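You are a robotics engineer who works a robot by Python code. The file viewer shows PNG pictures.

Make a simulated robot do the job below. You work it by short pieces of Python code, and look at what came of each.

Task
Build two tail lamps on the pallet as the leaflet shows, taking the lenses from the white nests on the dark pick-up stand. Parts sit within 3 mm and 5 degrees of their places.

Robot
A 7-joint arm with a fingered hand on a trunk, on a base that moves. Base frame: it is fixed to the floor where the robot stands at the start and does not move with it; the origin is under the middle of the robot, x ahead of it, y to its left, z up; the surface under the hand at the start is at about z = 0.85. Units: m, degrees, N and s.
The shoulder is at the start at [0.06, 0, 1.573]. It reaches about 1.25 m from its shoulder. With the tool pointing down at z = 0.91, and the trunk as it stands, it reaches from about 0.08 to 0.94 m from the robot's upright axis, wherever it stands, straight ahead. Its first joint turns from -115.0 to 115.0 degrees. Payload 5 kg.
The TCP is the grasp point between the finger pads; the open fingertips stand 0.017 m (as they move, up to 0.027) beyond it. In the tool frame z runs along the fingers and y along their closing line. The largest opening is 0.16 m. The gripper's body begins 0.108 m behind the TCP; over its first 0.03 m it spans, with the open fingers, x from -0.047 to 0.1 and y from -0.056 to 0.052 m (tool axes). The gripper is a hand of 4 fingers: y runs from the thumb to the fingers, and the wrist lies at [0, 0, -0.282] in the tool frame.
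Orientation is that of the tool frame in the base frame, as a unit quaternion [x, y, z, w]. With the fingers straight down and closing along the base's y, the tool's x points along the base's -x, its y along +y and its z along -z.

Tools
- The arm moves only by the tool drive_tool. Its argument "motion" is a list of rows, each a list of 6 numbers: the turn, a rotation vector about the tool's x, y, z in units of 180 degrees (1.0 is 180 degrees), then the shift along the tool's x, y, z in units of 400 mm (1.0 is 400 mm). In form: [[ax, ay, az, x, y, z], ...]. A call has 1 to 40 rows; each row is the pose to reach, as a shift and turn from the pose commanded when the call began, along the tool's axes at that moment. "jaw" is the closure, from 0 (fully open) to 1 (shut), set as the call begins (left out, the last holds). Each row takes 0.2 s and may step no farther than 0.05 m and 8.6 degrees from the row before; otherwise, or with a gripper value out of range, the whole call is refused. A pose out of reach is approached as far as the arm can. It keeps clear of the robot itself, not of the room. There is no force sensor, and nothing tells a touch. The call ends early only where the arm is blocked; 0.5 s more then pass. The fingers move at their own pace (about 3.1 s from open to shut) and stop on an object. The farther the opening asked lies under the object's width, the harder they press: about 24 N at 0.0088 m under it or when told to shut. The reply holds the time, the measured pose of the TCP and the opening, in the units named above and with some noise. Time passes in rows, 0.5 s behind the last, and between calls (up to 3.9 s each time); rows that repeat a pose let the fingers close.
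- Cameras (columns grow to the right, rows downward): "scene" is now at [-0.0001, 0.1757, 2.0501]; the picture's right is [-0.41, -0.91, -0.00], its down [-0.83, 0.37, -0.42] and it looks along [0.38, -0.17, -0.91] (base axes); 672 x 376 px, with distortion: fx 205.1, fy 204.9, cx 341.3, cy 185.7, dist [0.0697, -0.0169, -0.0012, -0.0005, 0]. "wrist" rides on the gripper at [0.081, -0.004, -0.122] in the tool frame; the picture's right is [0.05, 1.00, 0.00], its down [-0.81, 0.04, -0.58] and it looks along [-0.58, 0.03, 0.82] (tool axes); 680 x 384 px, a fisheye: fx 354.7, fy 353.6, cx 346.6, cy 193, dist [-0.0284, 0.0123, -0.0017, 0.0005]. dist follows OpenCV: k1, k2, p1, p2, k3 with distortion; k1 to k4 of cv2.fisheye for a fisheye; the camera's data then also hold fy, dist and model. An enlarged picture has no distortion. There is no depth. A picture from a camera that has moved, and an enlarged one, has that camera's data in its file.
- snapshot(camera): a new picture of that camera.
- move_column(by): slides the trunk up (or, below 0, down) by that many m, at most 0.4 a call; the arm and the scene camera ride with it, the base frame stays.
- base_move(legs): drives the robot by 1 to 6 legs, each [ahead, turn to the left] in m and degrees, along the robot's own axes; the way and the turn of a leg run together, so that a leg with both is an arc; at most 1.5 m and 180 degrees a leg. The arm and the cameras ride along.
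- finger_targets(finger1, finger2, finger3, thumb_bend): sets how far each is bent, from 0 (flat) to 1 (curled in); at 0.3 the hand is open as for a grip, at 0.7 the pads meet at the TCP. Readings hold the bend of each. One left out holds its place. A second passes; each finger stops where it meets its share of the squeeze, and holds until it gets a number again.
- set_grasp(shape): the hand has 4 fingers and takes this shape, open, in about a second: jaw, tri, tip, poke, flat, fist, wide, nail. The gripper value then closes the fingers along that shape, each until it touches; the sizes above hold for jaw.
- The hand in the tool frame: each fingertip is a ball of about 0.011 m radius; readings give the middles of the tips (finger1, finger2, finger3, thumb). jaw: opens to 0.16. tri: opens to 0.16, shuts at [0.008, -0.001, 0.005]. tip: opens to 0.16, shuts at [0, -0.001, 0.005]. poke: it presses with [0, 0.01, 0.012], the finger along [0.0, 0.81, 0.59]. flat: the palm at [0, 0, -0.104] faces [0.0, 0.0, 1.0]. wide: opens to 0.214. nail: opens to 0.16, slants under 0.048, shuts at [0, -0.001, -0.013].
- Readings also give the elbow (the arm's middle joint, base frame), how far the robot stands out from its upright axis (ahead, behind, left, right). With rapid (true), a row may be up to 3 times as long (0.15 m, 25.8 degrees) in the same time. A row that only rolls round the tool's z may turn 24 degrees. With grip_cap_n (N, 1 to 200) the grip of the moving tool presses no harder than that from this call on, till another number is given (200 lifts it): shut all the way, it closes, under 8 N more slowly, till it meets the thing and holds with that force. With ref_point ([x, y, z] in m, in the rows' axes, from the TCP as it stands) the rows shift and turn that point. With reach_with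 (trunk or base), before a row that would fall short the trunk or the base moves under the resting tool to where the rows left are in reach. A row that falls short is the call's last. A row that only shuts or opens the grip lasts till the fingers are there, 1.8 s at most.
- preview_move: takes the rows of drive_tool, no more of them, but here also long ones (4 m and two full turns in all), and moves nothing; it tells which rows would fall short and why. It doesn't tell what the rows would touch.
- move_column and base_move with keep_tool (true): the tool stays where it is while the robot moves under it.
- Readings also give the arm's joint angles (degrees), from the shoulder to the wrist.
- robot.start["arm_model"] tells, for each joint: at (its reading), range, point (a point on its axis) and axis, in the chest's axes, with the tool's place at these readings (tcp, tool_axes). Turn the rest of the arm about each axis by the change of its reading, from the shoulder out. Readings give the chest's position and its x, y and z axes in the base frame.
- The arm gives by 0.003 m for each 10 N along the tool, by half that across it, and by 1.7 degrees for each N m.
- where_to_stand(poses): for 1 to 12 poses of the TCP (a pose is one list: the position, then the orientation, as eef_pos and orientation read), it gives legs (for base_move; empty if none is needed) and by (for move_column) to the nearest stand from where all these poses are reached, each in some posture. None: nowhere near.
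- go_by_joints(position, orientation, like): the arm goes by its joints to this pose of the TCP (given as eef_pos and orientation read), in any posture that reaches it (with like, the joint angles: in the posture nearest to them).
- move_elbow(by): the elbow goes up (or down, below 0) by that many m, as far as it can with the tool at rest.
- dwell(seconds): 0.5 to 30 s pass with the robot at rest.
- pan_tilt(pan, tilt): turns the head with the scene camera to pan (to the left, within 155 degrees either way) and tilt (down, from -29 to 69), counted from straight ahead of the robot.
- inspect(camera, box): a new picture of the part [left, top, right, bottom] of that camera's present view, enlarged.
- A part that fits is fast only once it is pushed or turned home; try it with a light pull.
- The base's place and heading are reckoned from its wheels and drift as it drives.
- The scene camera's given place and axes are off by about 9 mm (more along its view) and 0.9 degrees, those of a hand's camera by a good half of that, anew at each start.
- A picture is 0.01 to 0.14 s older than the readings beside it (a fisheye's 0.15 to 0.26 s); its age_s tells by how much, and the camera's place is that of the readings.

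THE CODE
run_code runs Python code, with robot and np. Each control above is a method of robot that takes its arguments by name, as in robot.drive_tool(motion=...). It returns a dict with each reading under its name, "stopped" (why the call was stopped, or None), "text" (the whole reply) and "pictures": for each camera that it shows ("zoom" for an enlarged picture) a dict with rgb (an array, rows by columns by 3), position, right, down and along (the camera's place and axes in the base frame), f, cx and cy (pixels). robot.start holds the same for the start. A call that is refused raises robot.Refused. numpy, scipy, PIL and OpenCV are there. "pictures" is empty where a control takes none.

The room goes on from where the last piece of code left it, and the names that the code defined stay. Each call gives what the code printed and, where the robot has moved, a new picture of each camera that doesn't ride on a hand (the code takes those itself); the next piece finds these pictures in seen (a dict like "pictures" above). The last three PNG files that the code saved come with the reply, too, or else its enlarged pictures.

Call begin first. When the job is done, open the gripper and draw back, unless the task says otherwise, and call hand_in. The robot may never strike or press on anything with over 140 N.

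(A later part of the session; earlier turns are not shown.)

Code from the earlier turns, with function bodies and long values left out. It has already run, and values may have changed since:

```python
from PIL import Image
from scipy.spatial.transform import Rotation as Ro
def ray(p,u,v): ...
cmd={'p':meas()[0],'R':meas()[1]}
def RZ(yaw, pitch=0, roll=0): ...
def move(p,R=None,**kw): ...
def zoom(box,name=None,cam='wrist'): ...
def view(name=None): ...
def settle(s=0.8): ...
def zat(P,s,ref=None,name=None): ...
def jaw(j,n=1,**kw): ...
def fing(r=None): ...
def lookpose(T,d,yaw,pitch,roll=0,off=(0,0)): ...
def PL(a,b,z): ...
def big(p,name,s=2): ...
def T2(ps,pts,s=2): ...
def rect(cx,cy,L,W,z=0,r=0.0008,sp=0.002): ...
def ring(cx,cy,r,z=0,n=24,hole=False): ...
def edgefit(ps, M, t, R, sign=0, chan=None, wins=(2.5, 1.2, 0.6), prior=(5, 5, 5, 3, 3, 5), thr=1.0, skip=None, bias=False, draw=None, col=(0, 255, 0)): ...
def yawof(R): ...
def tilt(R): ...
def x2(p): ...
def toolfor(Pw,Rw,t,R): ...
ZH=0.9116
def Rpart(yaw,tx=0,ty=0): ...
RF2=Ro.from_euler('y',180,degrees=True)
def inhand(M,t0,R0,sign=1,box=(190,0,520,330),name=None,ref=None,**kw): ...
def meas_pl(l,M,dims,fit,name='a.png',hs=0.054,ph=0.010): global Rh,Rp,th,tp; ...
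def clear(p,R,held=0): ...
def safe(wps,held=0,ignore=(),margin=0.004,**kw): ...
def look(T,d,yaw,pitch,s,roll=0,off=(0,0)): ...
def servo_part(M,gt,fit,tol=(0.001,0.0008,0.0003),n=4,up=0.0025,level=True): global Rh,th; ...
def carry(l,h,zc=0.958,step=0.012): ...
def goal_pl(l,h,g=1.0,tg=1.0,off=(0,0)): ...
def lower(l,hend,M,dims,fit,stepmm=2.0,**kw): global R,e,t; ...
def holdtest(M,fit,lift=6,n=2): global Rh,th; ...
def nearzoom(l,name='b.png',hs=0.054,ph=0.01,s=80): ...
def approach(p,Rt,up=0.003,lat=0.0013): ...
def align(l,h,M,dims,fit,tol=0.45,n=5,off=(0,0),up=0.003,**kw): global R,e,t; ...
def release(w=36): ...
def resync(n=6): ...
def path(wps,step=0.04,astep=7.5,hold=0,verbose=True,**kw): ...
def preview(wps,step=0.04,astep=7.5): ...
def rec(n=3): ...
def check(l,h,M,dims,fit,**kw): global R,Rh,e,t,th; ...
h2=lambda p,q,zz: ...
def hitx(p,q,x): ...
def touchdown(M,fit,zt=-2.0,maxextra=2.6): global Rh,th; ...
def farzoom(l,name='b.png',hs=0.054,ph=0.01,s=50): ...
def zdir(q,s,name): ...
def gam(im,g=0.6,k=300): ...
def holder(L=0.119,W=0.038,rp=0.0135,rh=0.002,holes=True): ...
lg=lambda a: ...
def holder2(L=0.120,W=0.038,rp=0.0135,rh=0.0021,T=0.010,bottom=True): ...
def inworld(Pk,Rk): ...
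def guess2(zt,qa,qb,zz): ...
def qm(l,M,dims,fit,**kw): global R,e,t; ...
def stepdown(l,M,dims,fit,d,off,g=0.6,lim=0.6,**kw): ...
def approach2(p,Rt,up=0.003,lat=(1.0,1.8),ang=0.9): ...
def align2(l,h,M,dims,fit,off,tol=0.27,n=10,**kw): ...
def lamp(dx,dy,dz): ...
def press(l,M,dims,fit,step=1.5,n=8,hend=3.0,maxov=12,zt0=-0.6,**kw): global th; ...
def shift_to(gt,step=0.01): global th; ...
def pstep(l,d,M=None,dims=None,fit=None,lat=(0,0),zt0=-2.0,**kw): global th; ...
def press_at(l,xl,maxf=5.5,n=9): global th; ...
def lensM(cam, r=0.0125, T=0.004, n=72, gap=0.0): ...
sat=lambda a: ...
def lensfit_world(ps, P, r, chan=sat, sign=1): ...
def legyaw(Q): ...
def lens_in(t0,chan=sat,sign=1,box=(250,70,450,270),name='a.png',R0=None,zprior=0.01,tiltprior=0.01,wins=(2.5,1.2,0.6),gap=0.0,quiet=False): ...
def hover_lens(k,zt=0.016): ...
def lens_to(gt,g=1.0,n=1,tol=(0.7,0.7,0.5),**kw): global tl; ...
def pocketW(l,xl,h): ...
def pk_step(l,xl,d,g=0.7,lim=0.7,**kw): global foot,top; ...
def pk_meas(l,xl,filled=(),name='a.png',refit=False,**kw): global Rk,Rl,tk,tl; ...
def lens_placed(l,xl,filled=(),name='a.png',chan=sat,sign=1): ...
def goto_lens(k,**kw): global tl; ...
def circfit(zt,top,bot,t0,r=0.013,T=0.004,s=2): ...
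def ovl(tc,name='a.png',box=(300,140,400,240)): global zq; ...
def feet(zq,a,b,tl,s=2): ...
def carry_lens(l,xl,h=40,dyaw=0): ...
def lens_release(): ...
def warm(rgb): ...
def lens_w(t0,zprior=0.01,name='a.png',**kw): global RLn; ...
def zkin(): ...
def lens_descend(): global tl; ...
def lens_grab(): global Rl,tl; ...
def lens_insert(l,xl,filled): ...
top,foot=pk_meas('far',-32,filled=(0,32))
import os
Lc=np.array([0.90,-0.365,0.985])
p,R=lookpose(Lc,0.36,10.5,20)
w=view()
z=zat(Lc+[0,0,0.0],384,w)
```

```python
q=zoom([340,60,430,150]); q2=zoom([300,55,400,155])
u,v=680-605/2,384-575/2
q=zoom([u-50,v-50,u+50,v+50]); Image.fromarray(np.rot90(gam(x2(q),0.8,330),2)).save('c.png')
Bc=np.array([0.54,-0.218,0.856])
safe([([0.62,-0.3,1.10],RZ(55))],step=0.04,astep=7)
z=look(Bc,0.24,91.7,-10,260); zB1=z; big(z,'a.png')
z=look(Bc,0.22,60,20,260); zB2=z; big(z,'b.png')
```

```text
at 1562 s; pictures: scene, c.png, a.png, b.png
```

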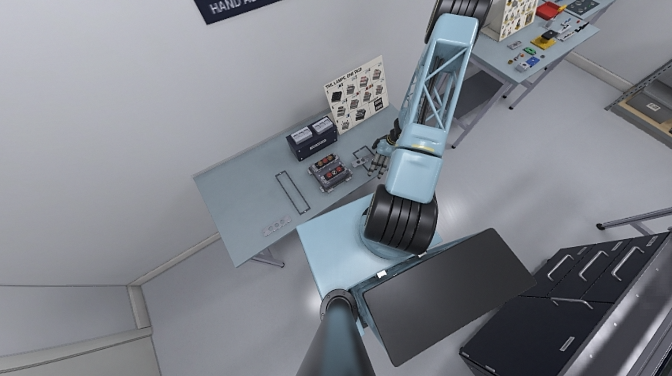

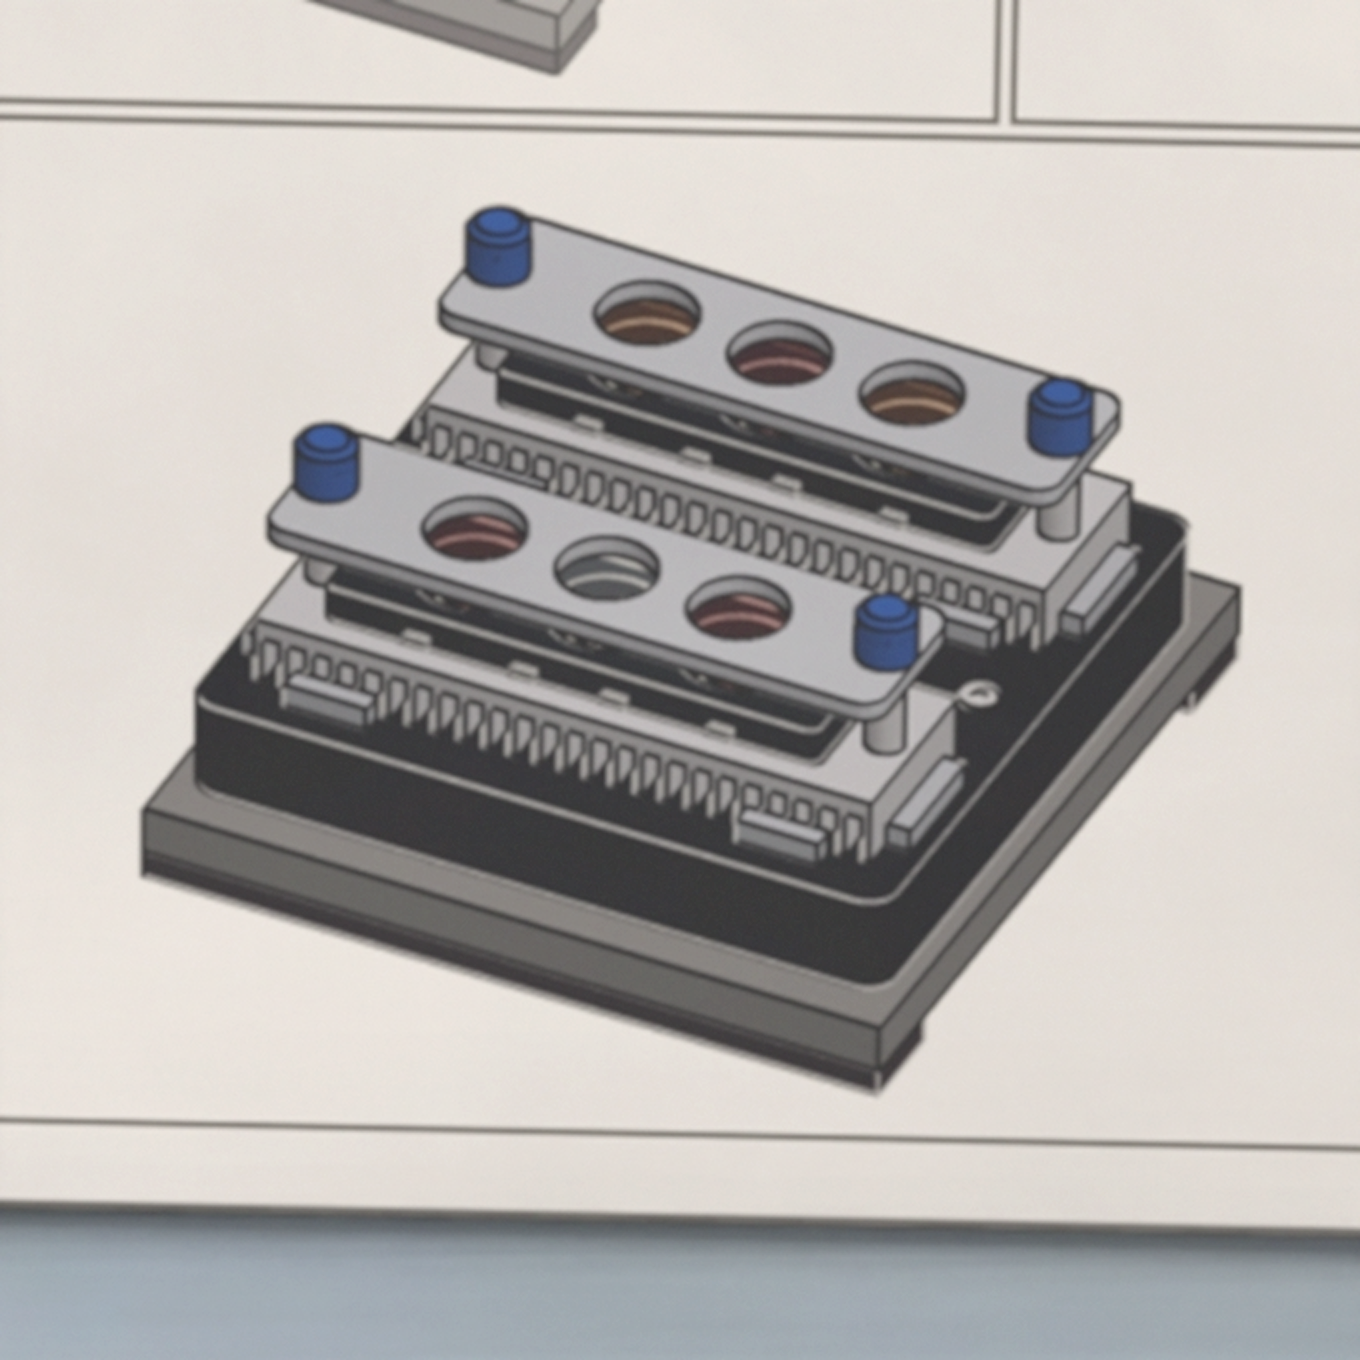

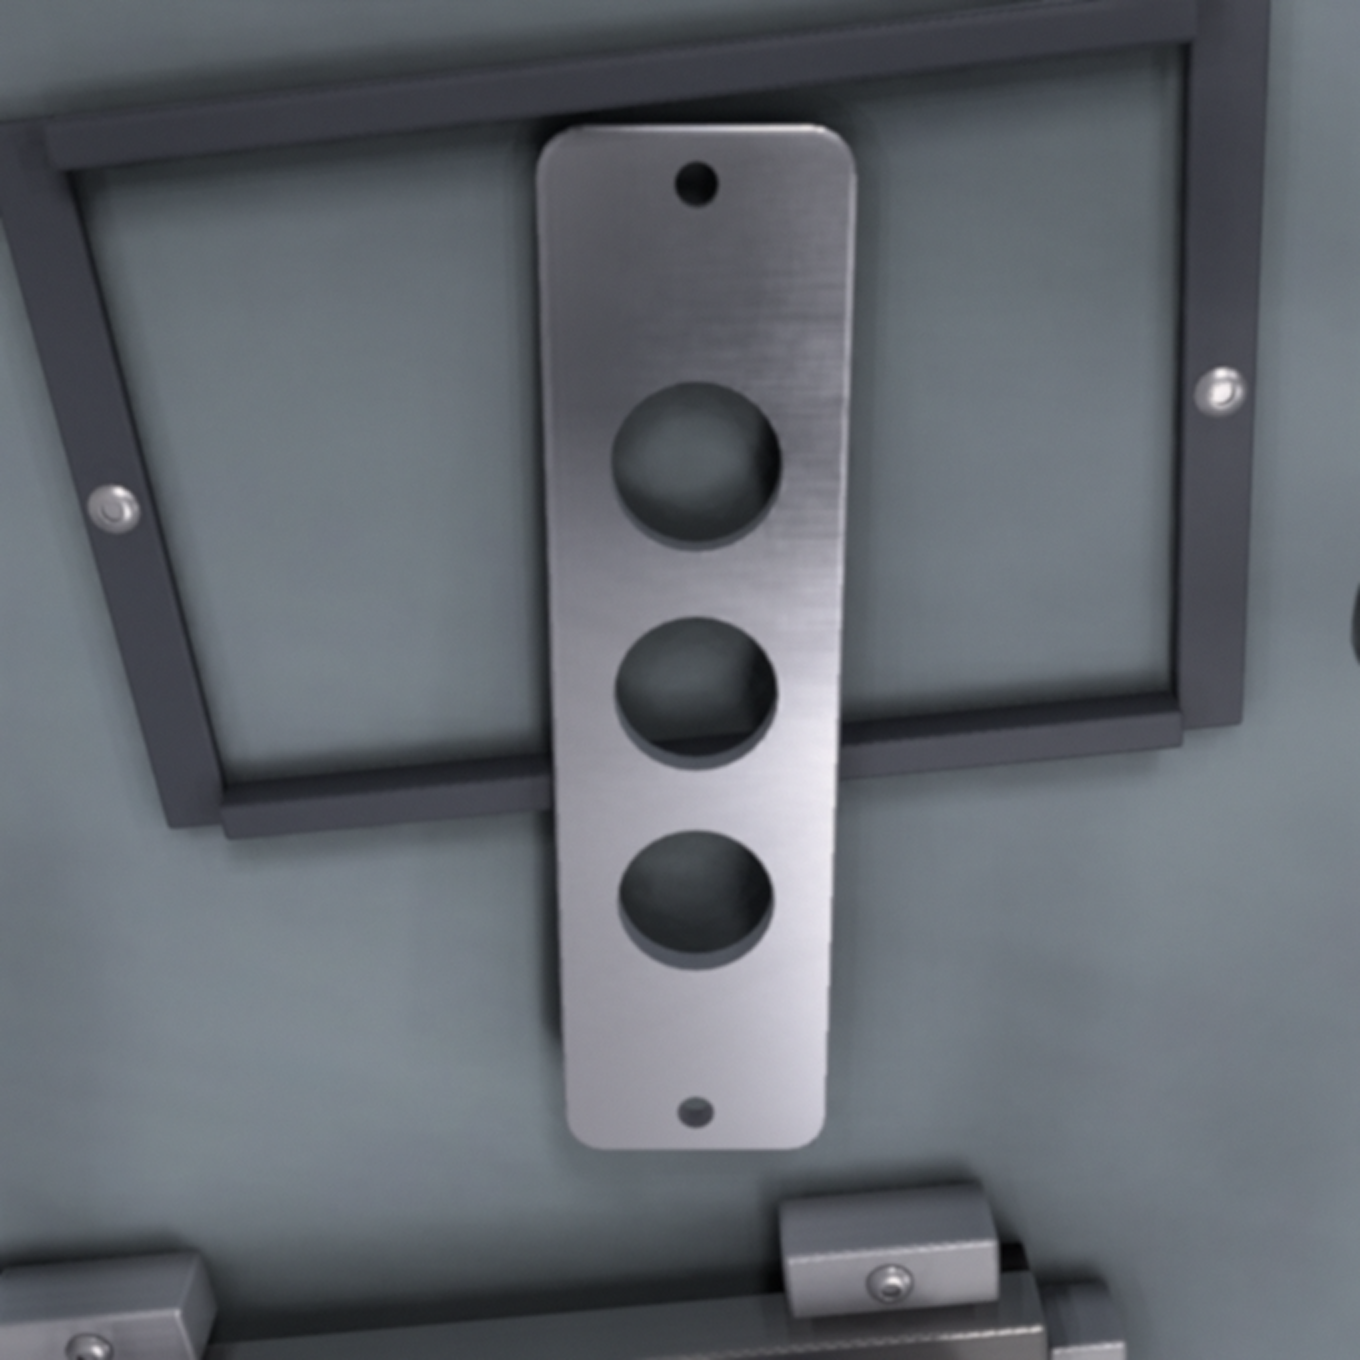

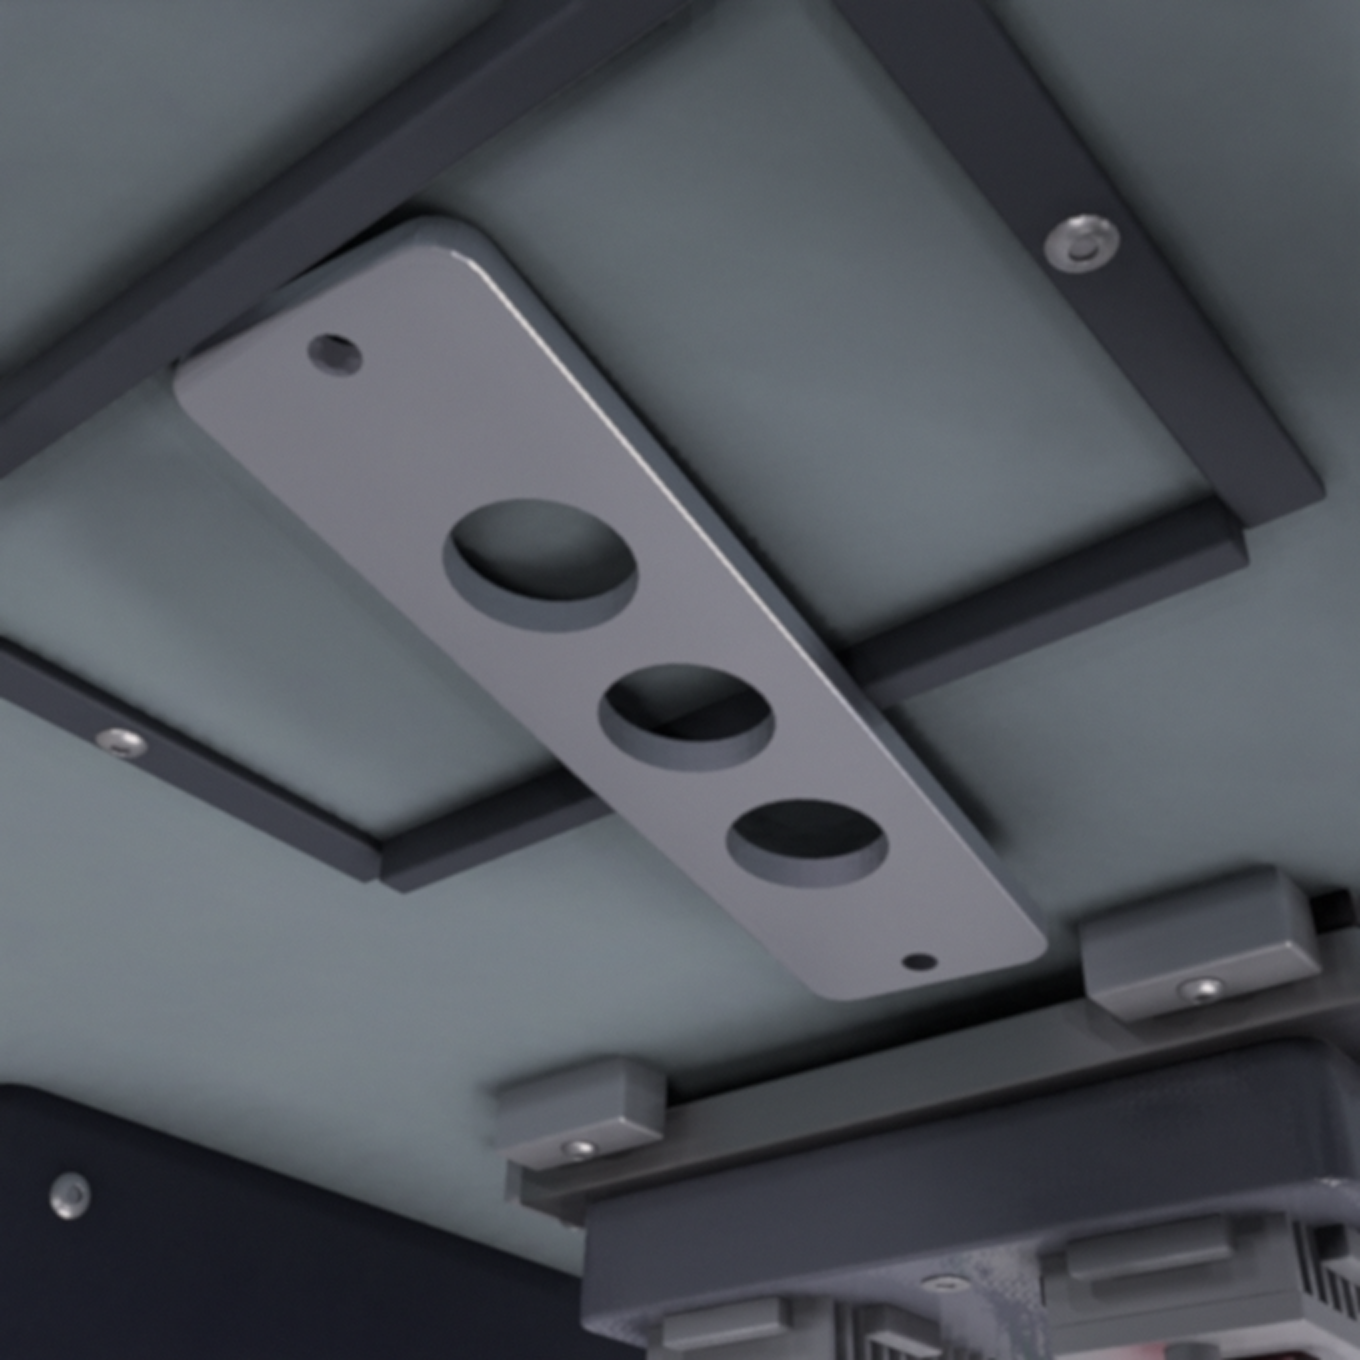

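```python
def bezM(L=0.150,W=0.042,rw=0.01125,rh=0.0027,hs=0.068):
    return np.vstack([rect(0,0,L,W,0,0.007)]+[ring(x,0,rw,0,36,True) for x in(-0.032,0,0.032)]+[ring(s*hs,0,rh,0,20,True) for s in(1,-1)])
def P2(z,u,v): return (z,(u+.5)/2-.5,(v+.5)/2-.5)
```

```text
at 1562 s; pictures: none, as the robot has not moved
```

```python
A,ea=T2([zB1,zB2],[(696,185),(335,355)]); B,eb=T2([zB1,zB2],[(696,1112),(920,961)]); C,ec=T2([zB1,zB2],[(697,692),(687,717)])
print(A,ea,B,eb,C,ec,np.linalg.norm(A-B))
ax=(B-A)/np.linalg.norm(B-A); ay=np.cross([0,0,1],ax); ay/=np.linalg.norm(ay); Rb=Ro.from_matrix(np.stack([ax,ay,np.cross(ax,ay)],1)); tb=(A+B)/2
for nm,zz in(('a.png',zB1),('b.png',zB2)):
    im=x2(zz); t,R,info=edgefit([zz],bezM(),tb,Rb,1,draw=[im],wins=(2,1,0.6),prior=(3,3,3,2,2,2)); print(t,yawof(R),tilt(R),info); Image.fromarray(im).save(nm)
    if nm=='a.png': tb1,Rb1=t,R
# measure sizes in the top plane from view 1
def inplane(zz,u,v,t,R):
    d=ray(zz,(u+.5)/2-.5,(v+.5)/2-.5); o=np.array(zz['position']); n=R.apply([0,0,1]); P=o+d*((t-o)@n)/(d@n); return (R.inv().apply(P-t)*1000).round(2)
for q in[(696,124),(696,1149),(541,300),(853,300),(563,1050),(828,1050),(611,462),(782,462),(674,185),(718,185),(696,162),(696,208),(615,692),(778,692)]: print(q,inplane(zB1,*q,tb1,Rb1))
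```

```text
[ 0.5427 -0.2871  0.8567] [0.28 0.28] [ 0.5322 -0.1522  0.8691] [0.41 0.41] [ 0.5373 -0.2199  0.8627] [0.3 0.3] 0.13579742930453692
[ 0.5373 -0.2197  0.8636] 94.43738434661434 [4.6464 0.6983] {'n': 204, 'inl': 197, 'med': 0.064, 'bias': np.float64(-0.0)}
[ 0.5386 -0.2183  0.8616] 94.6258379698839 [5.6687 3.6131] {'n': 330, 'inl': 214, 'med': 0.11, 'bias': np.float64(-0.0)}
(696, 124) [-75.01  -0.02   0.  ]
(696, 1149) [74.97  0.11 -0.  ]
(541, 300) [-53.81 -19.65   0.  ]
(853, 300) [-53.73  19.88   0.  ]
(563, 1050) [ 57.22 -19.85  -0.  ]
(828, 1050) [57.19 19.87  0.  ]
(611, 462) [-32.83 -11.13   0.  ]
(782, 462) [-32.79  11.29  -0.  ]
(674, 185) [-67.83  -2.74  -0.  ]
(718, 185) [-67.82   2.71  -0.  ]
(696, 162) [-70.55  -0.02   0.  ]
(696, 208) [-65.06  -0.01   0.  ]
(615, 692) [ -0.44 -11.13  -0.  ]
(778, 692) [-0.42 11.35 -0.  ]
at 1562 s; pictures: a.png, b.png
```

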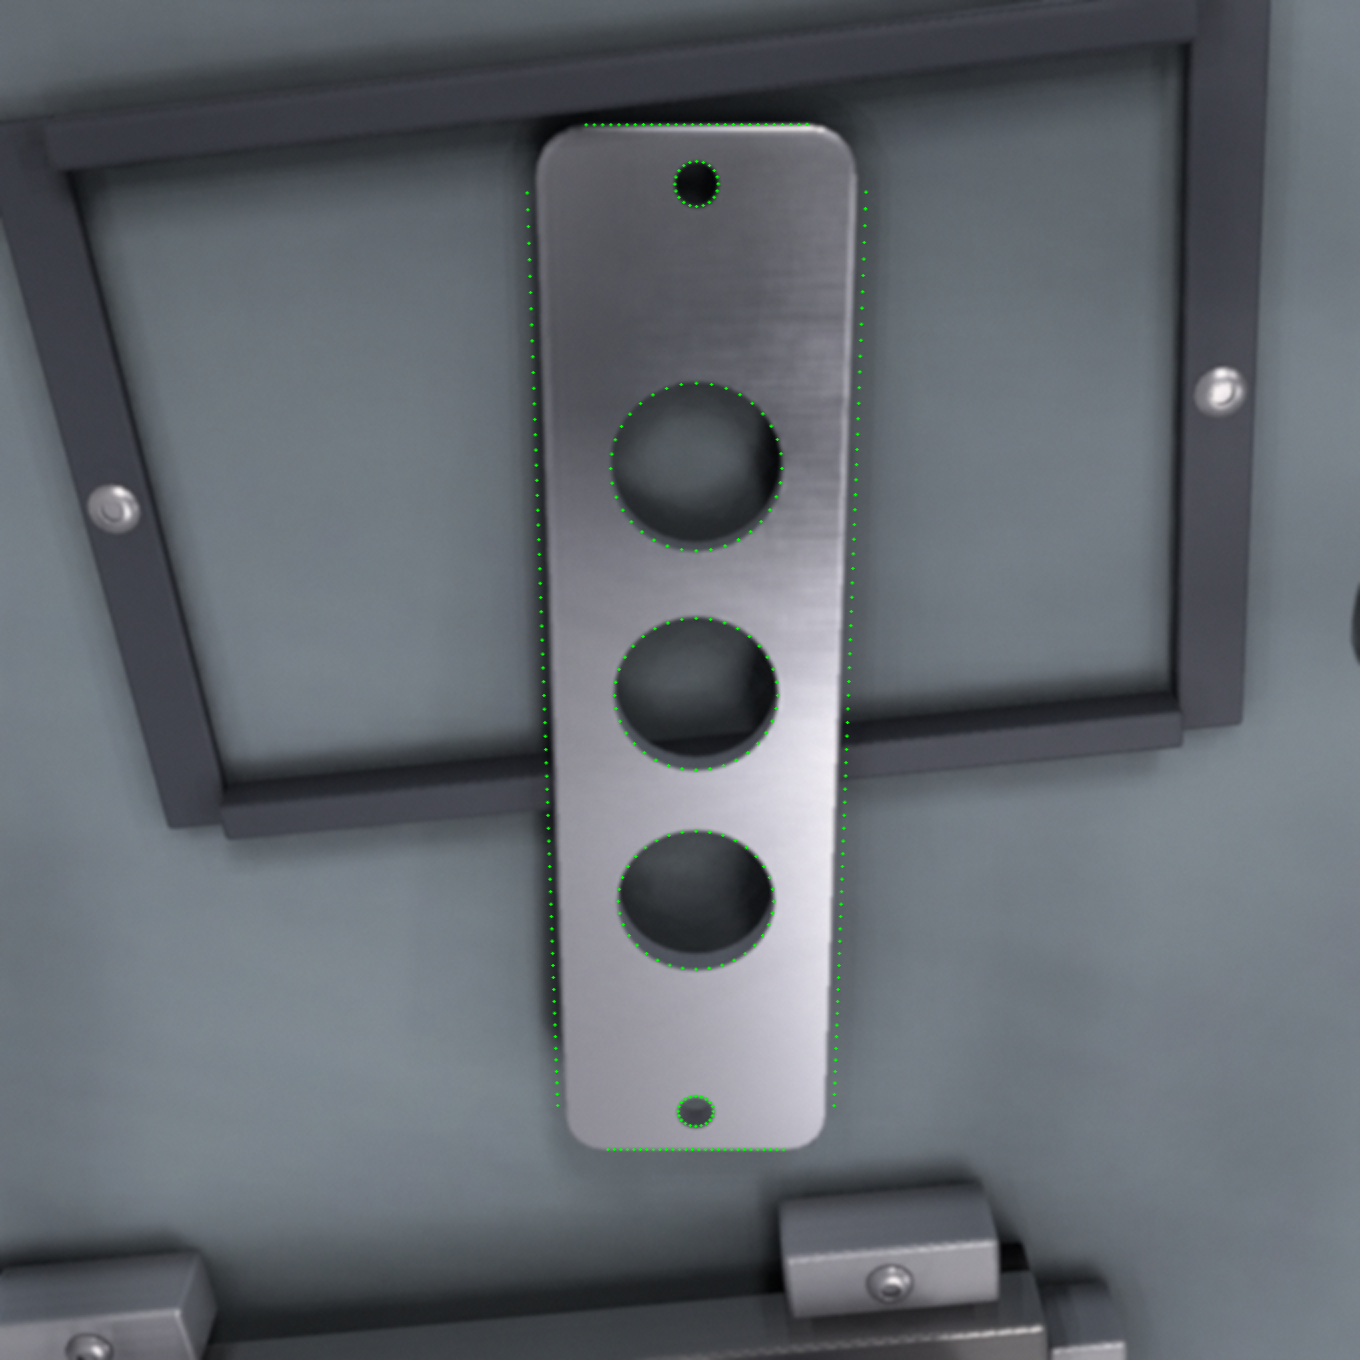

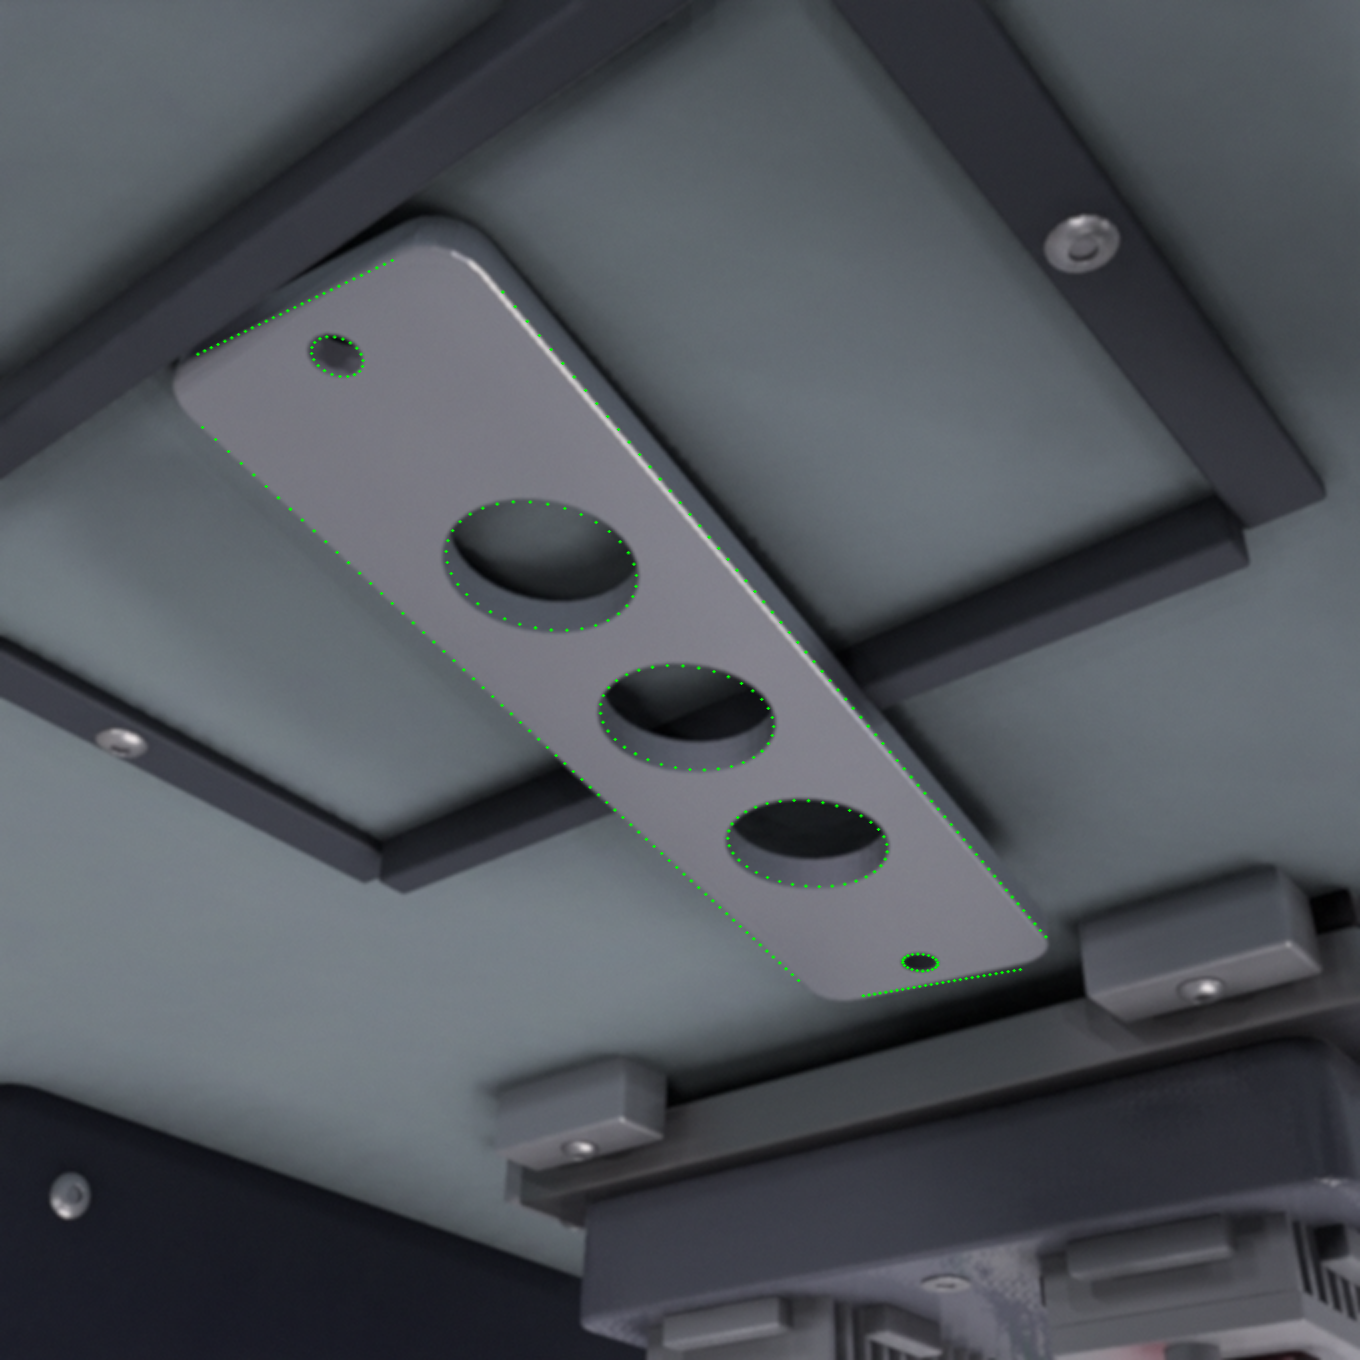

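```python
MZ=bezM(W=0.0398); ZD=(0.150,0.040,0.005)
FITZ=dict(sign=0,wins=(2,1,0.6),prior=(3,3,2.5,3,3,3),thr=0.6)
Pb=np.array([0.5374,-0.2196,0.8628]); Rb=Rpart(94.45,4.9,0)
print(tilt(Rb))
p,Rt=toolfor(Pb,Rb,np.array([0,-0.0016,0.016]),RF2)
safe([(p+[0,0,0.06],Rt)],jaw=1-49/160); settle(1.5); fing()
safe([(p,Rt)],step=0.015); settle(0.7); fing()
th,Rh=inworld(Pb,Rb)
th,Rh,z,im=inhand(MZ,th,Rh,name='a.png',**dict(FITZ,wins=(3.5,2,1,0.6)))
```

```text
[ 4.9 -0. ]
1566.3 nail w 0.0494 bend [0.01, 0.62, 0.01, 0.44] tips [[30.1, 124.3, -13.9], [-0.1, 34.8, -10.9], [-30.1, 125.3, -14.5], [-0.1, -36.7, -13.6]]
1568.4 nail w 0.0494 bend [0.01, 0.62, 0.01, 0.44] tips [[30.1, 124.3, -13.9], [-0.1, 34.8, -10.9], [-30.1, 125.3, -14.5], [-0.1, -36.7, -13.6]]
in tool mm [ 0.9  -1.04 15.11] rot [-0.66 -0.34 -0.25] {'n': 325, 'inl': 297, 'med': 0.067, 'bias': np.float64(-0.0)}
at 1568 s; pictures: scene, a.png
```

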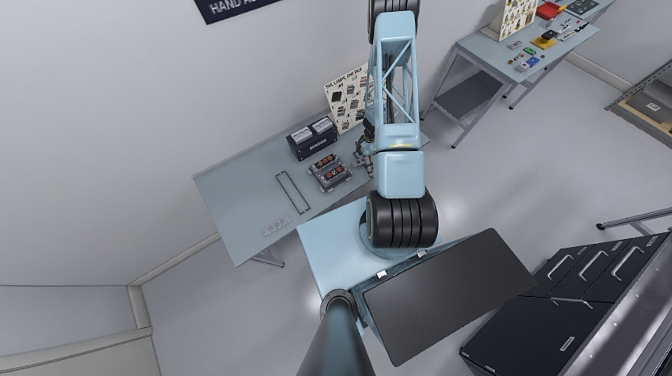

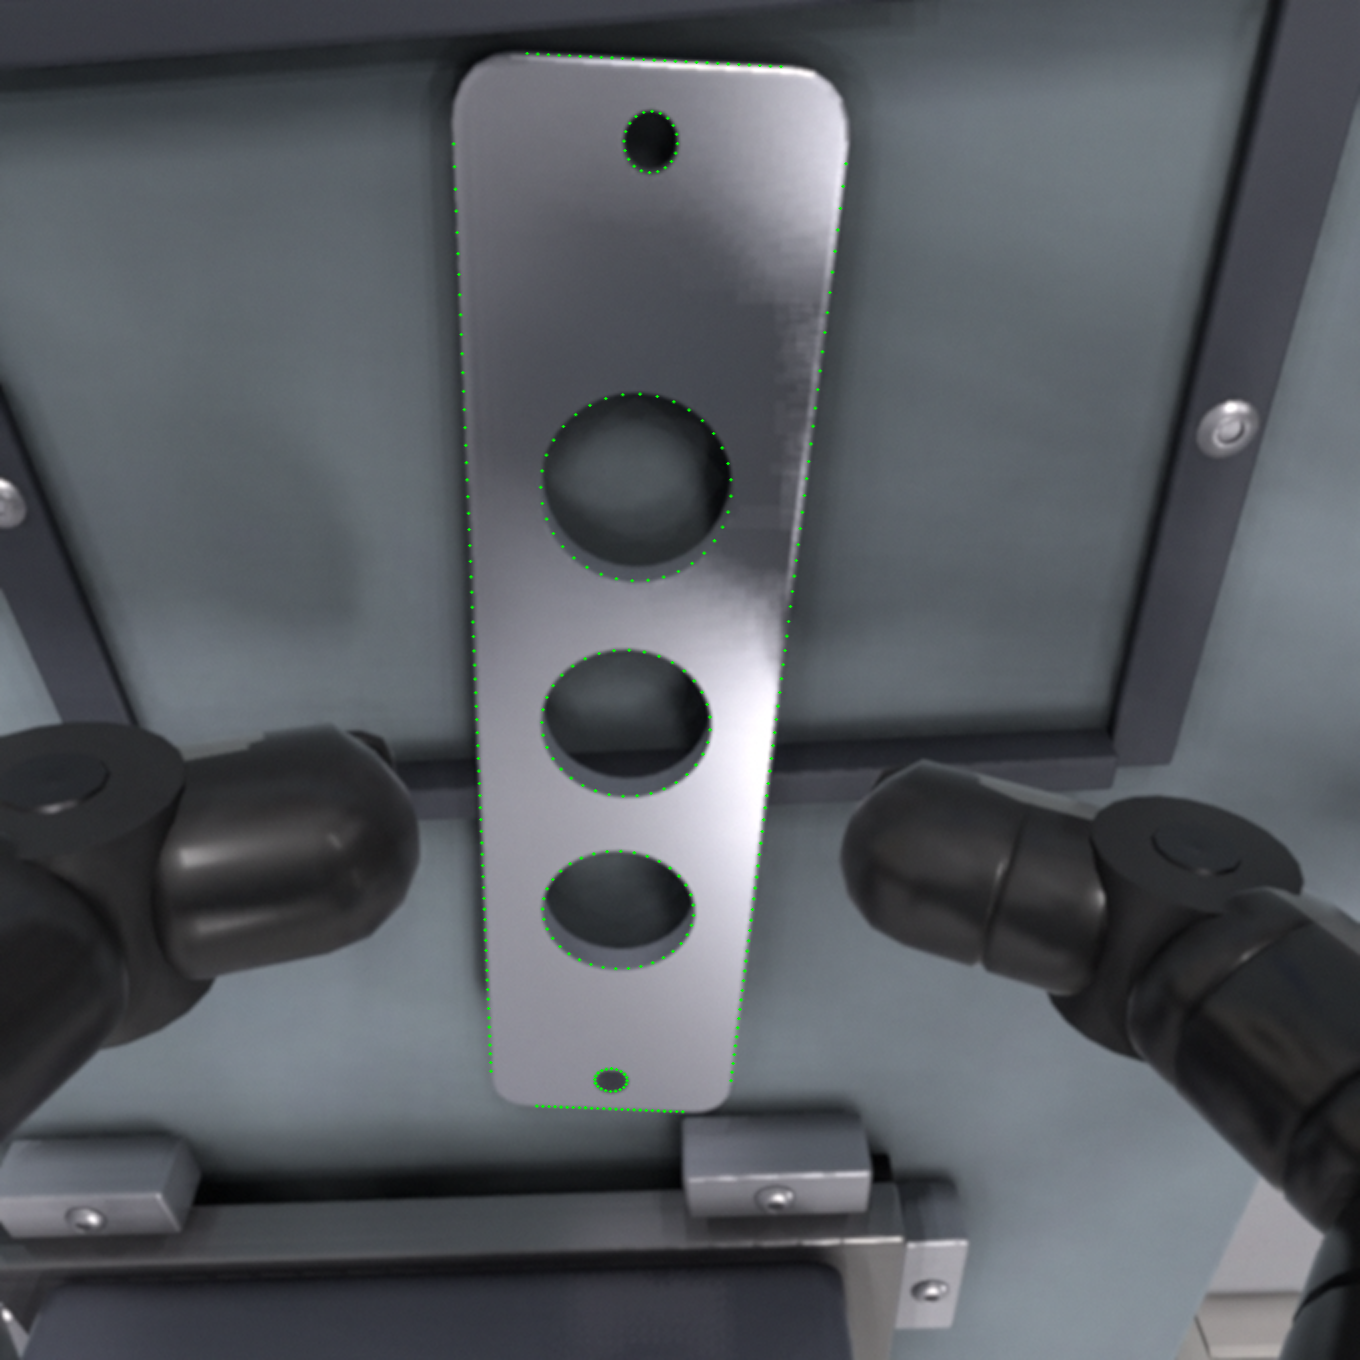

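```python
Rh=Ro.from_rotvec((Rh*RF2.inv()).as_rotvec()*[0.5,1,1])*RF2
z,im=servo_part(MZ,np.array([0,-0.0015,0.003]),FITZ,n=1,level=False)
Rh=Ro.from_rotvec((Rh*RF2.inv()).as_rotvec()*[0.3,1,1])*RF2
z,im=servo_part(MZ,np.array([0,-0.0015,-0.0035]),FITZ,n=1,level=False)
Image.fromarray(im).save('a.png'); fing(); print(cmd['p'],tilt(cmd['R']*RF2))
```

```text
in tool mm [ 1.01 -1.93  3.43] rot [-0.2   0.32  0.24] {'n': 328, 'inl': 298, 'med': 0.064, 'bias': np.float64(-0.0)}
in tool mm [-0.32 -1.62 -2.88] rot [-0.11 -0.14 -0.3 ] {'n': 328, 'inl': 305, 'med': 0.058, 'bias': np.float64(-0.0)}
1571.2 nail w 0.0494 bend [0.01, 0.62, 0.01, 0.44] tips [[30.1, 124.3, -13.9], [-0.1, 34.8, -10.9], [-30.1, 125.3, -14.5], [-0.1, -36.7, -13.6]]
[ 0.5359 -0.2214  0.8596] [4.9169 0.3903]
at 1571 s; pictures: scene, a.png
```

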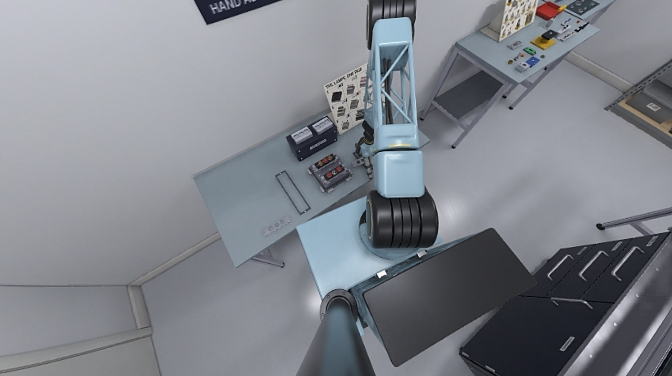

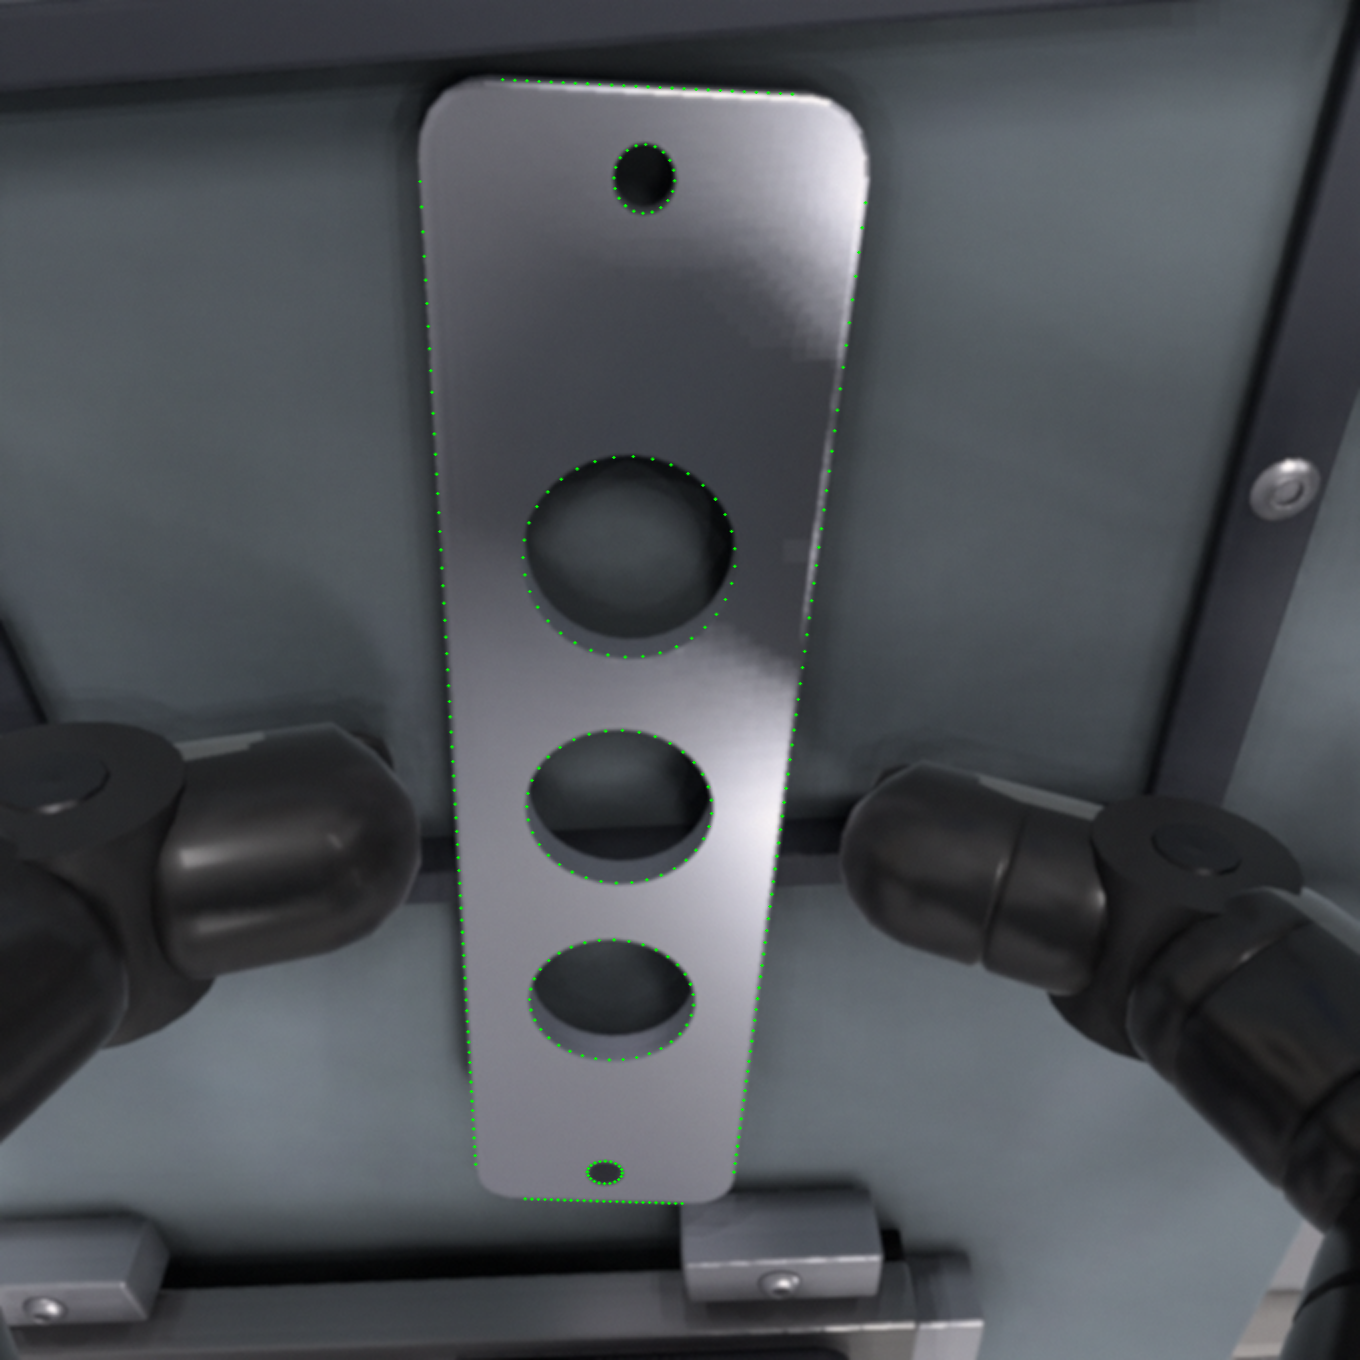

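```python
p=cmd['p']+cmd['R'].apply([0,0,0.0007]); move(p+[0,0,0.003],verbose=False); move(p,verbose=False); settle(0.6)
th,Rh,z,im=inhand(MZ,th,Rh,**FITZ)
jaw(1,3,grip_cap_n=3); settle(1.5); fing()
th,Rh,z,im=inhand(MZ,th,Rh,**FITZ)
move(cmd['p']+[0,0,0.005],step=0.0015,verbose=False); settle(1.5); fing()
th,Rh,z,im=inhand(MZ,th,Rh,name='a.png',**dict(FITZ,wins=(3.5,2,1,0.6)))
```

```text
in tool mm [-0.21 -1.5  -3.72] rot [-0.05 -0.15 -0.3 ] {'n': 328, 'inl': 303, 'med': 0.063, 'bias': np.float64(-0.0)}
1576.3 nail w 0.0305 bend [0.12, 0.68, 0.12, 0.51] tips [[30.4, 110.9, -4.0], [0.3, 25.5, -12.3], [-30.2, 111.0, -4.1], [0.0, -29.7, -14.1]]
in tool mm [-0.34 -1.76 -3.41] rot [ 0.01 -0.14  0.04] {'n': 316, 'inl': 290, 'med': 0.067, 'bias': np.float64(-0.0)}
1579.0 nail w 0.0304 bend [0.12, 0.68, 0.12, 0.51] tips [[30.0, 111.0, -2.6], [0.0, 24.5, -11.3], [-30.2, 111.0, -4.1], [0.0, -29.7, -14.1]]
in tool mm [-0.32 -1.47 -3.29] rot [ 0.53 -0.1   0.02] {'n': 310, 'inl': 279, 'med': 0.064, 'bias': np.float64(-0.0)}
at 1579 s; pictures: scene, a.png
```

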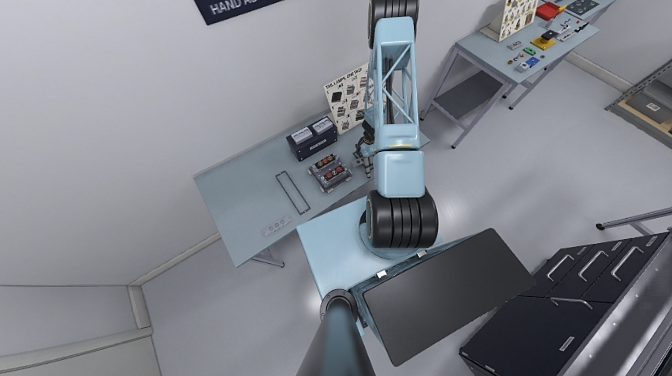

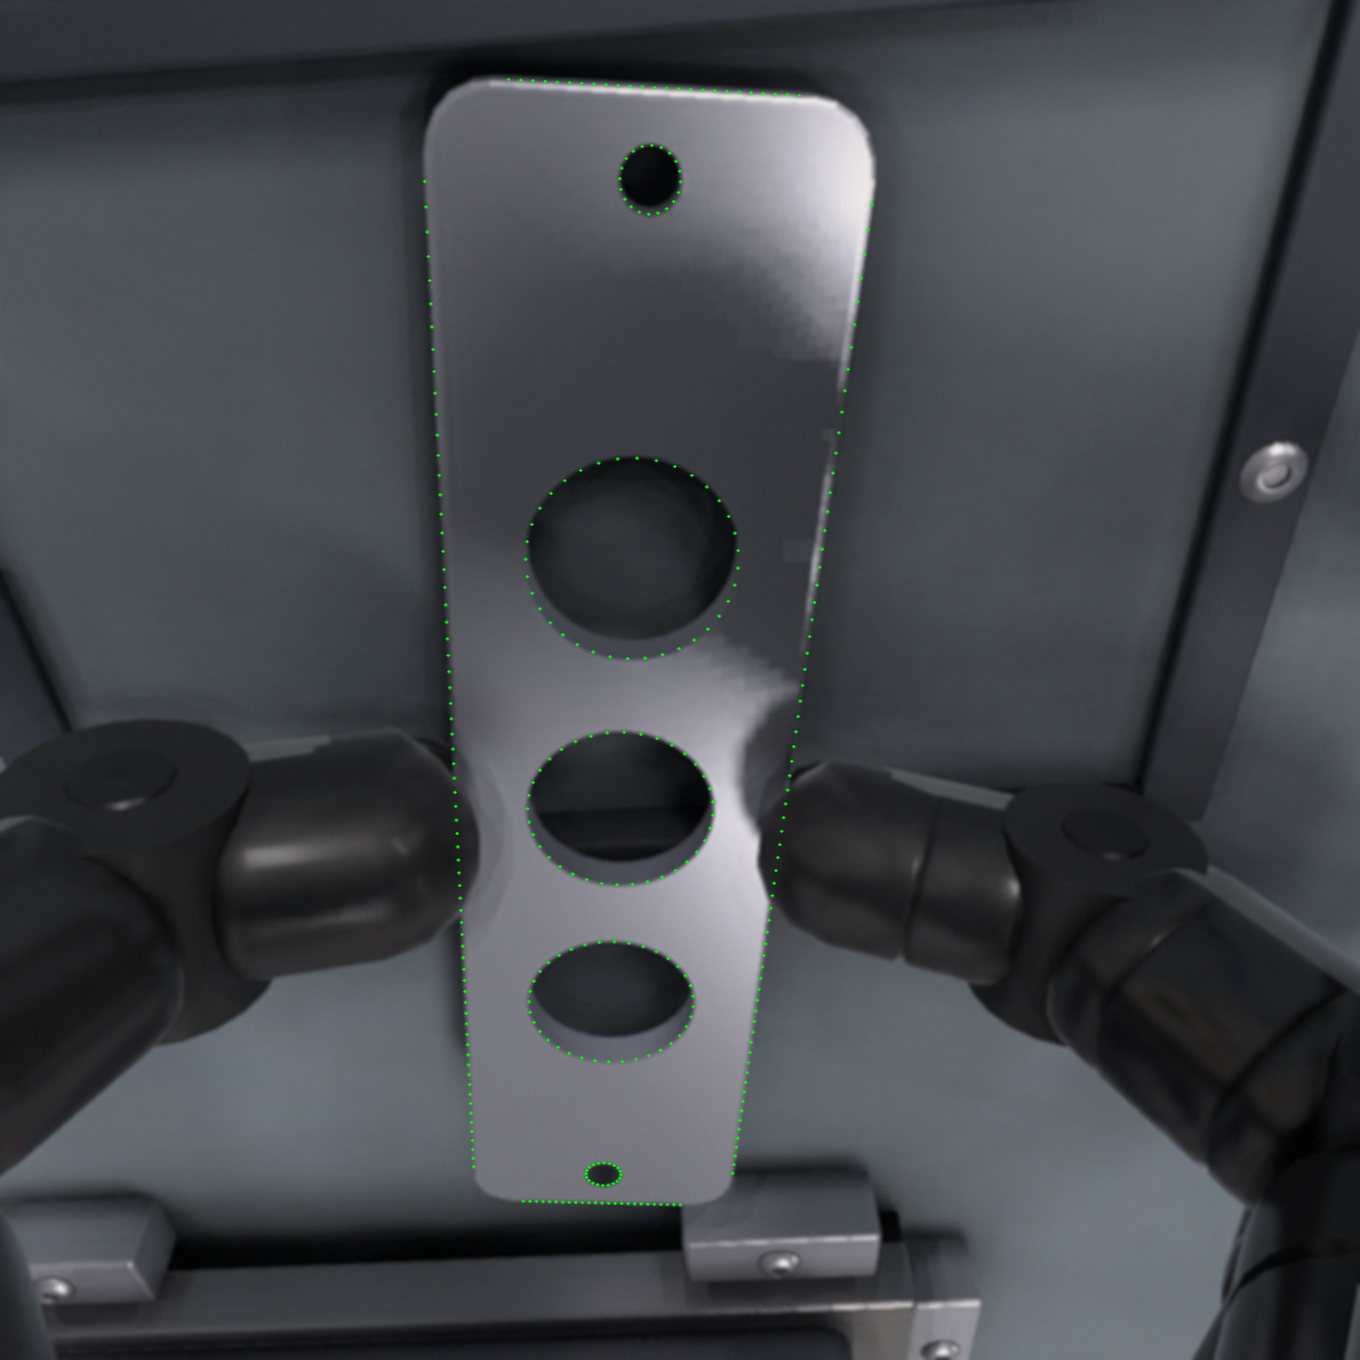

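```python
move(cmd['p']+[0,0,0.012],step=0.003,verbose=False)
move(cmd['p']+[0,0,0.003],RZ(94.5),step=0.003,astep=1.2,verbose=False); settle(3); fing()
th,Rh,z,im=inhand(MZ,th,Rh,**FITZ)
if abs(th[2]+0.0033)<0.0006 and np.degrees((Rh*RF2.inv()).magnitude())<1.5:
    p,Rt=carry('far',42,zc=0.966)
    move(p+lamp(-2.5,0,1),Rt,step=0.005,verbose=False); settle(0.8); fing()
    t,R,e,z,im=meas_pl('far',MZ,ZD,FITZ,hs=0.068,ph=0.032)
```

```text
1584.8 nail w 0.0304 bend [0.12, 0.68, 0.12, 0.51] tips [[30.0, 111.0, -2.6], [0.0, 24.5, -11.3], [-30.2, 111.0, -4.1], [0.0, -29.7, -14.1]]
in tool mm [-0.33 -1.46 -3.21] rot [ 0.55 -0.18  0.01] {'n': 308, 'inl': 268, 'med': 0.08, 'bias': np.float64(-0.0)}
1587.1 nail w 0.0304 bend [0.12, 0.68, 0.12, 0.51] tips [[30.0, 111.0, -2.6], [0.0, 24.5, -11.3], [-30.2, 111.0, -4.1], [0.0, -29.7, -14.1]]
1591.5 nail w 0.0304 bend [0.12, 0.68, 0.12, 0.51] tips [[30.0, 111.0, -2.6], [0.0, 24.5, -11.3], [-30.2, 111.0, -4.1], [0.0, -29.7, -14.1]]
1593.3 nail w 0.0304 bend [0.12, 0.68, 0.12, 0.51] tips [[30.0, 111.0, -2.6], [0.0, 24.5, -11.3], [-30.2, 111.0, -4.1], [0.0, -29.7, -14.1]]
in tool mm [-0.47 -1.49 -3.17] rot [ 0.85 -0.12  0.01] {'n': 304, 'inl': 235, 'med': 0.086, 'bias': np.float64(-0.0)}
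 lamp frame: centre [ 0.67 -0.46 42.67] rot [-0.45  0.16 -0.34] holes (underside) vs pins [[0.66, -0.09, 37.86], [0.65, -0.91, 37.49]] {'n': 179, 'inl': 126, 'med': 0.063, 'bias': np.float64(-0.0)}
at 1593 s; pictures: scene, a.png
```

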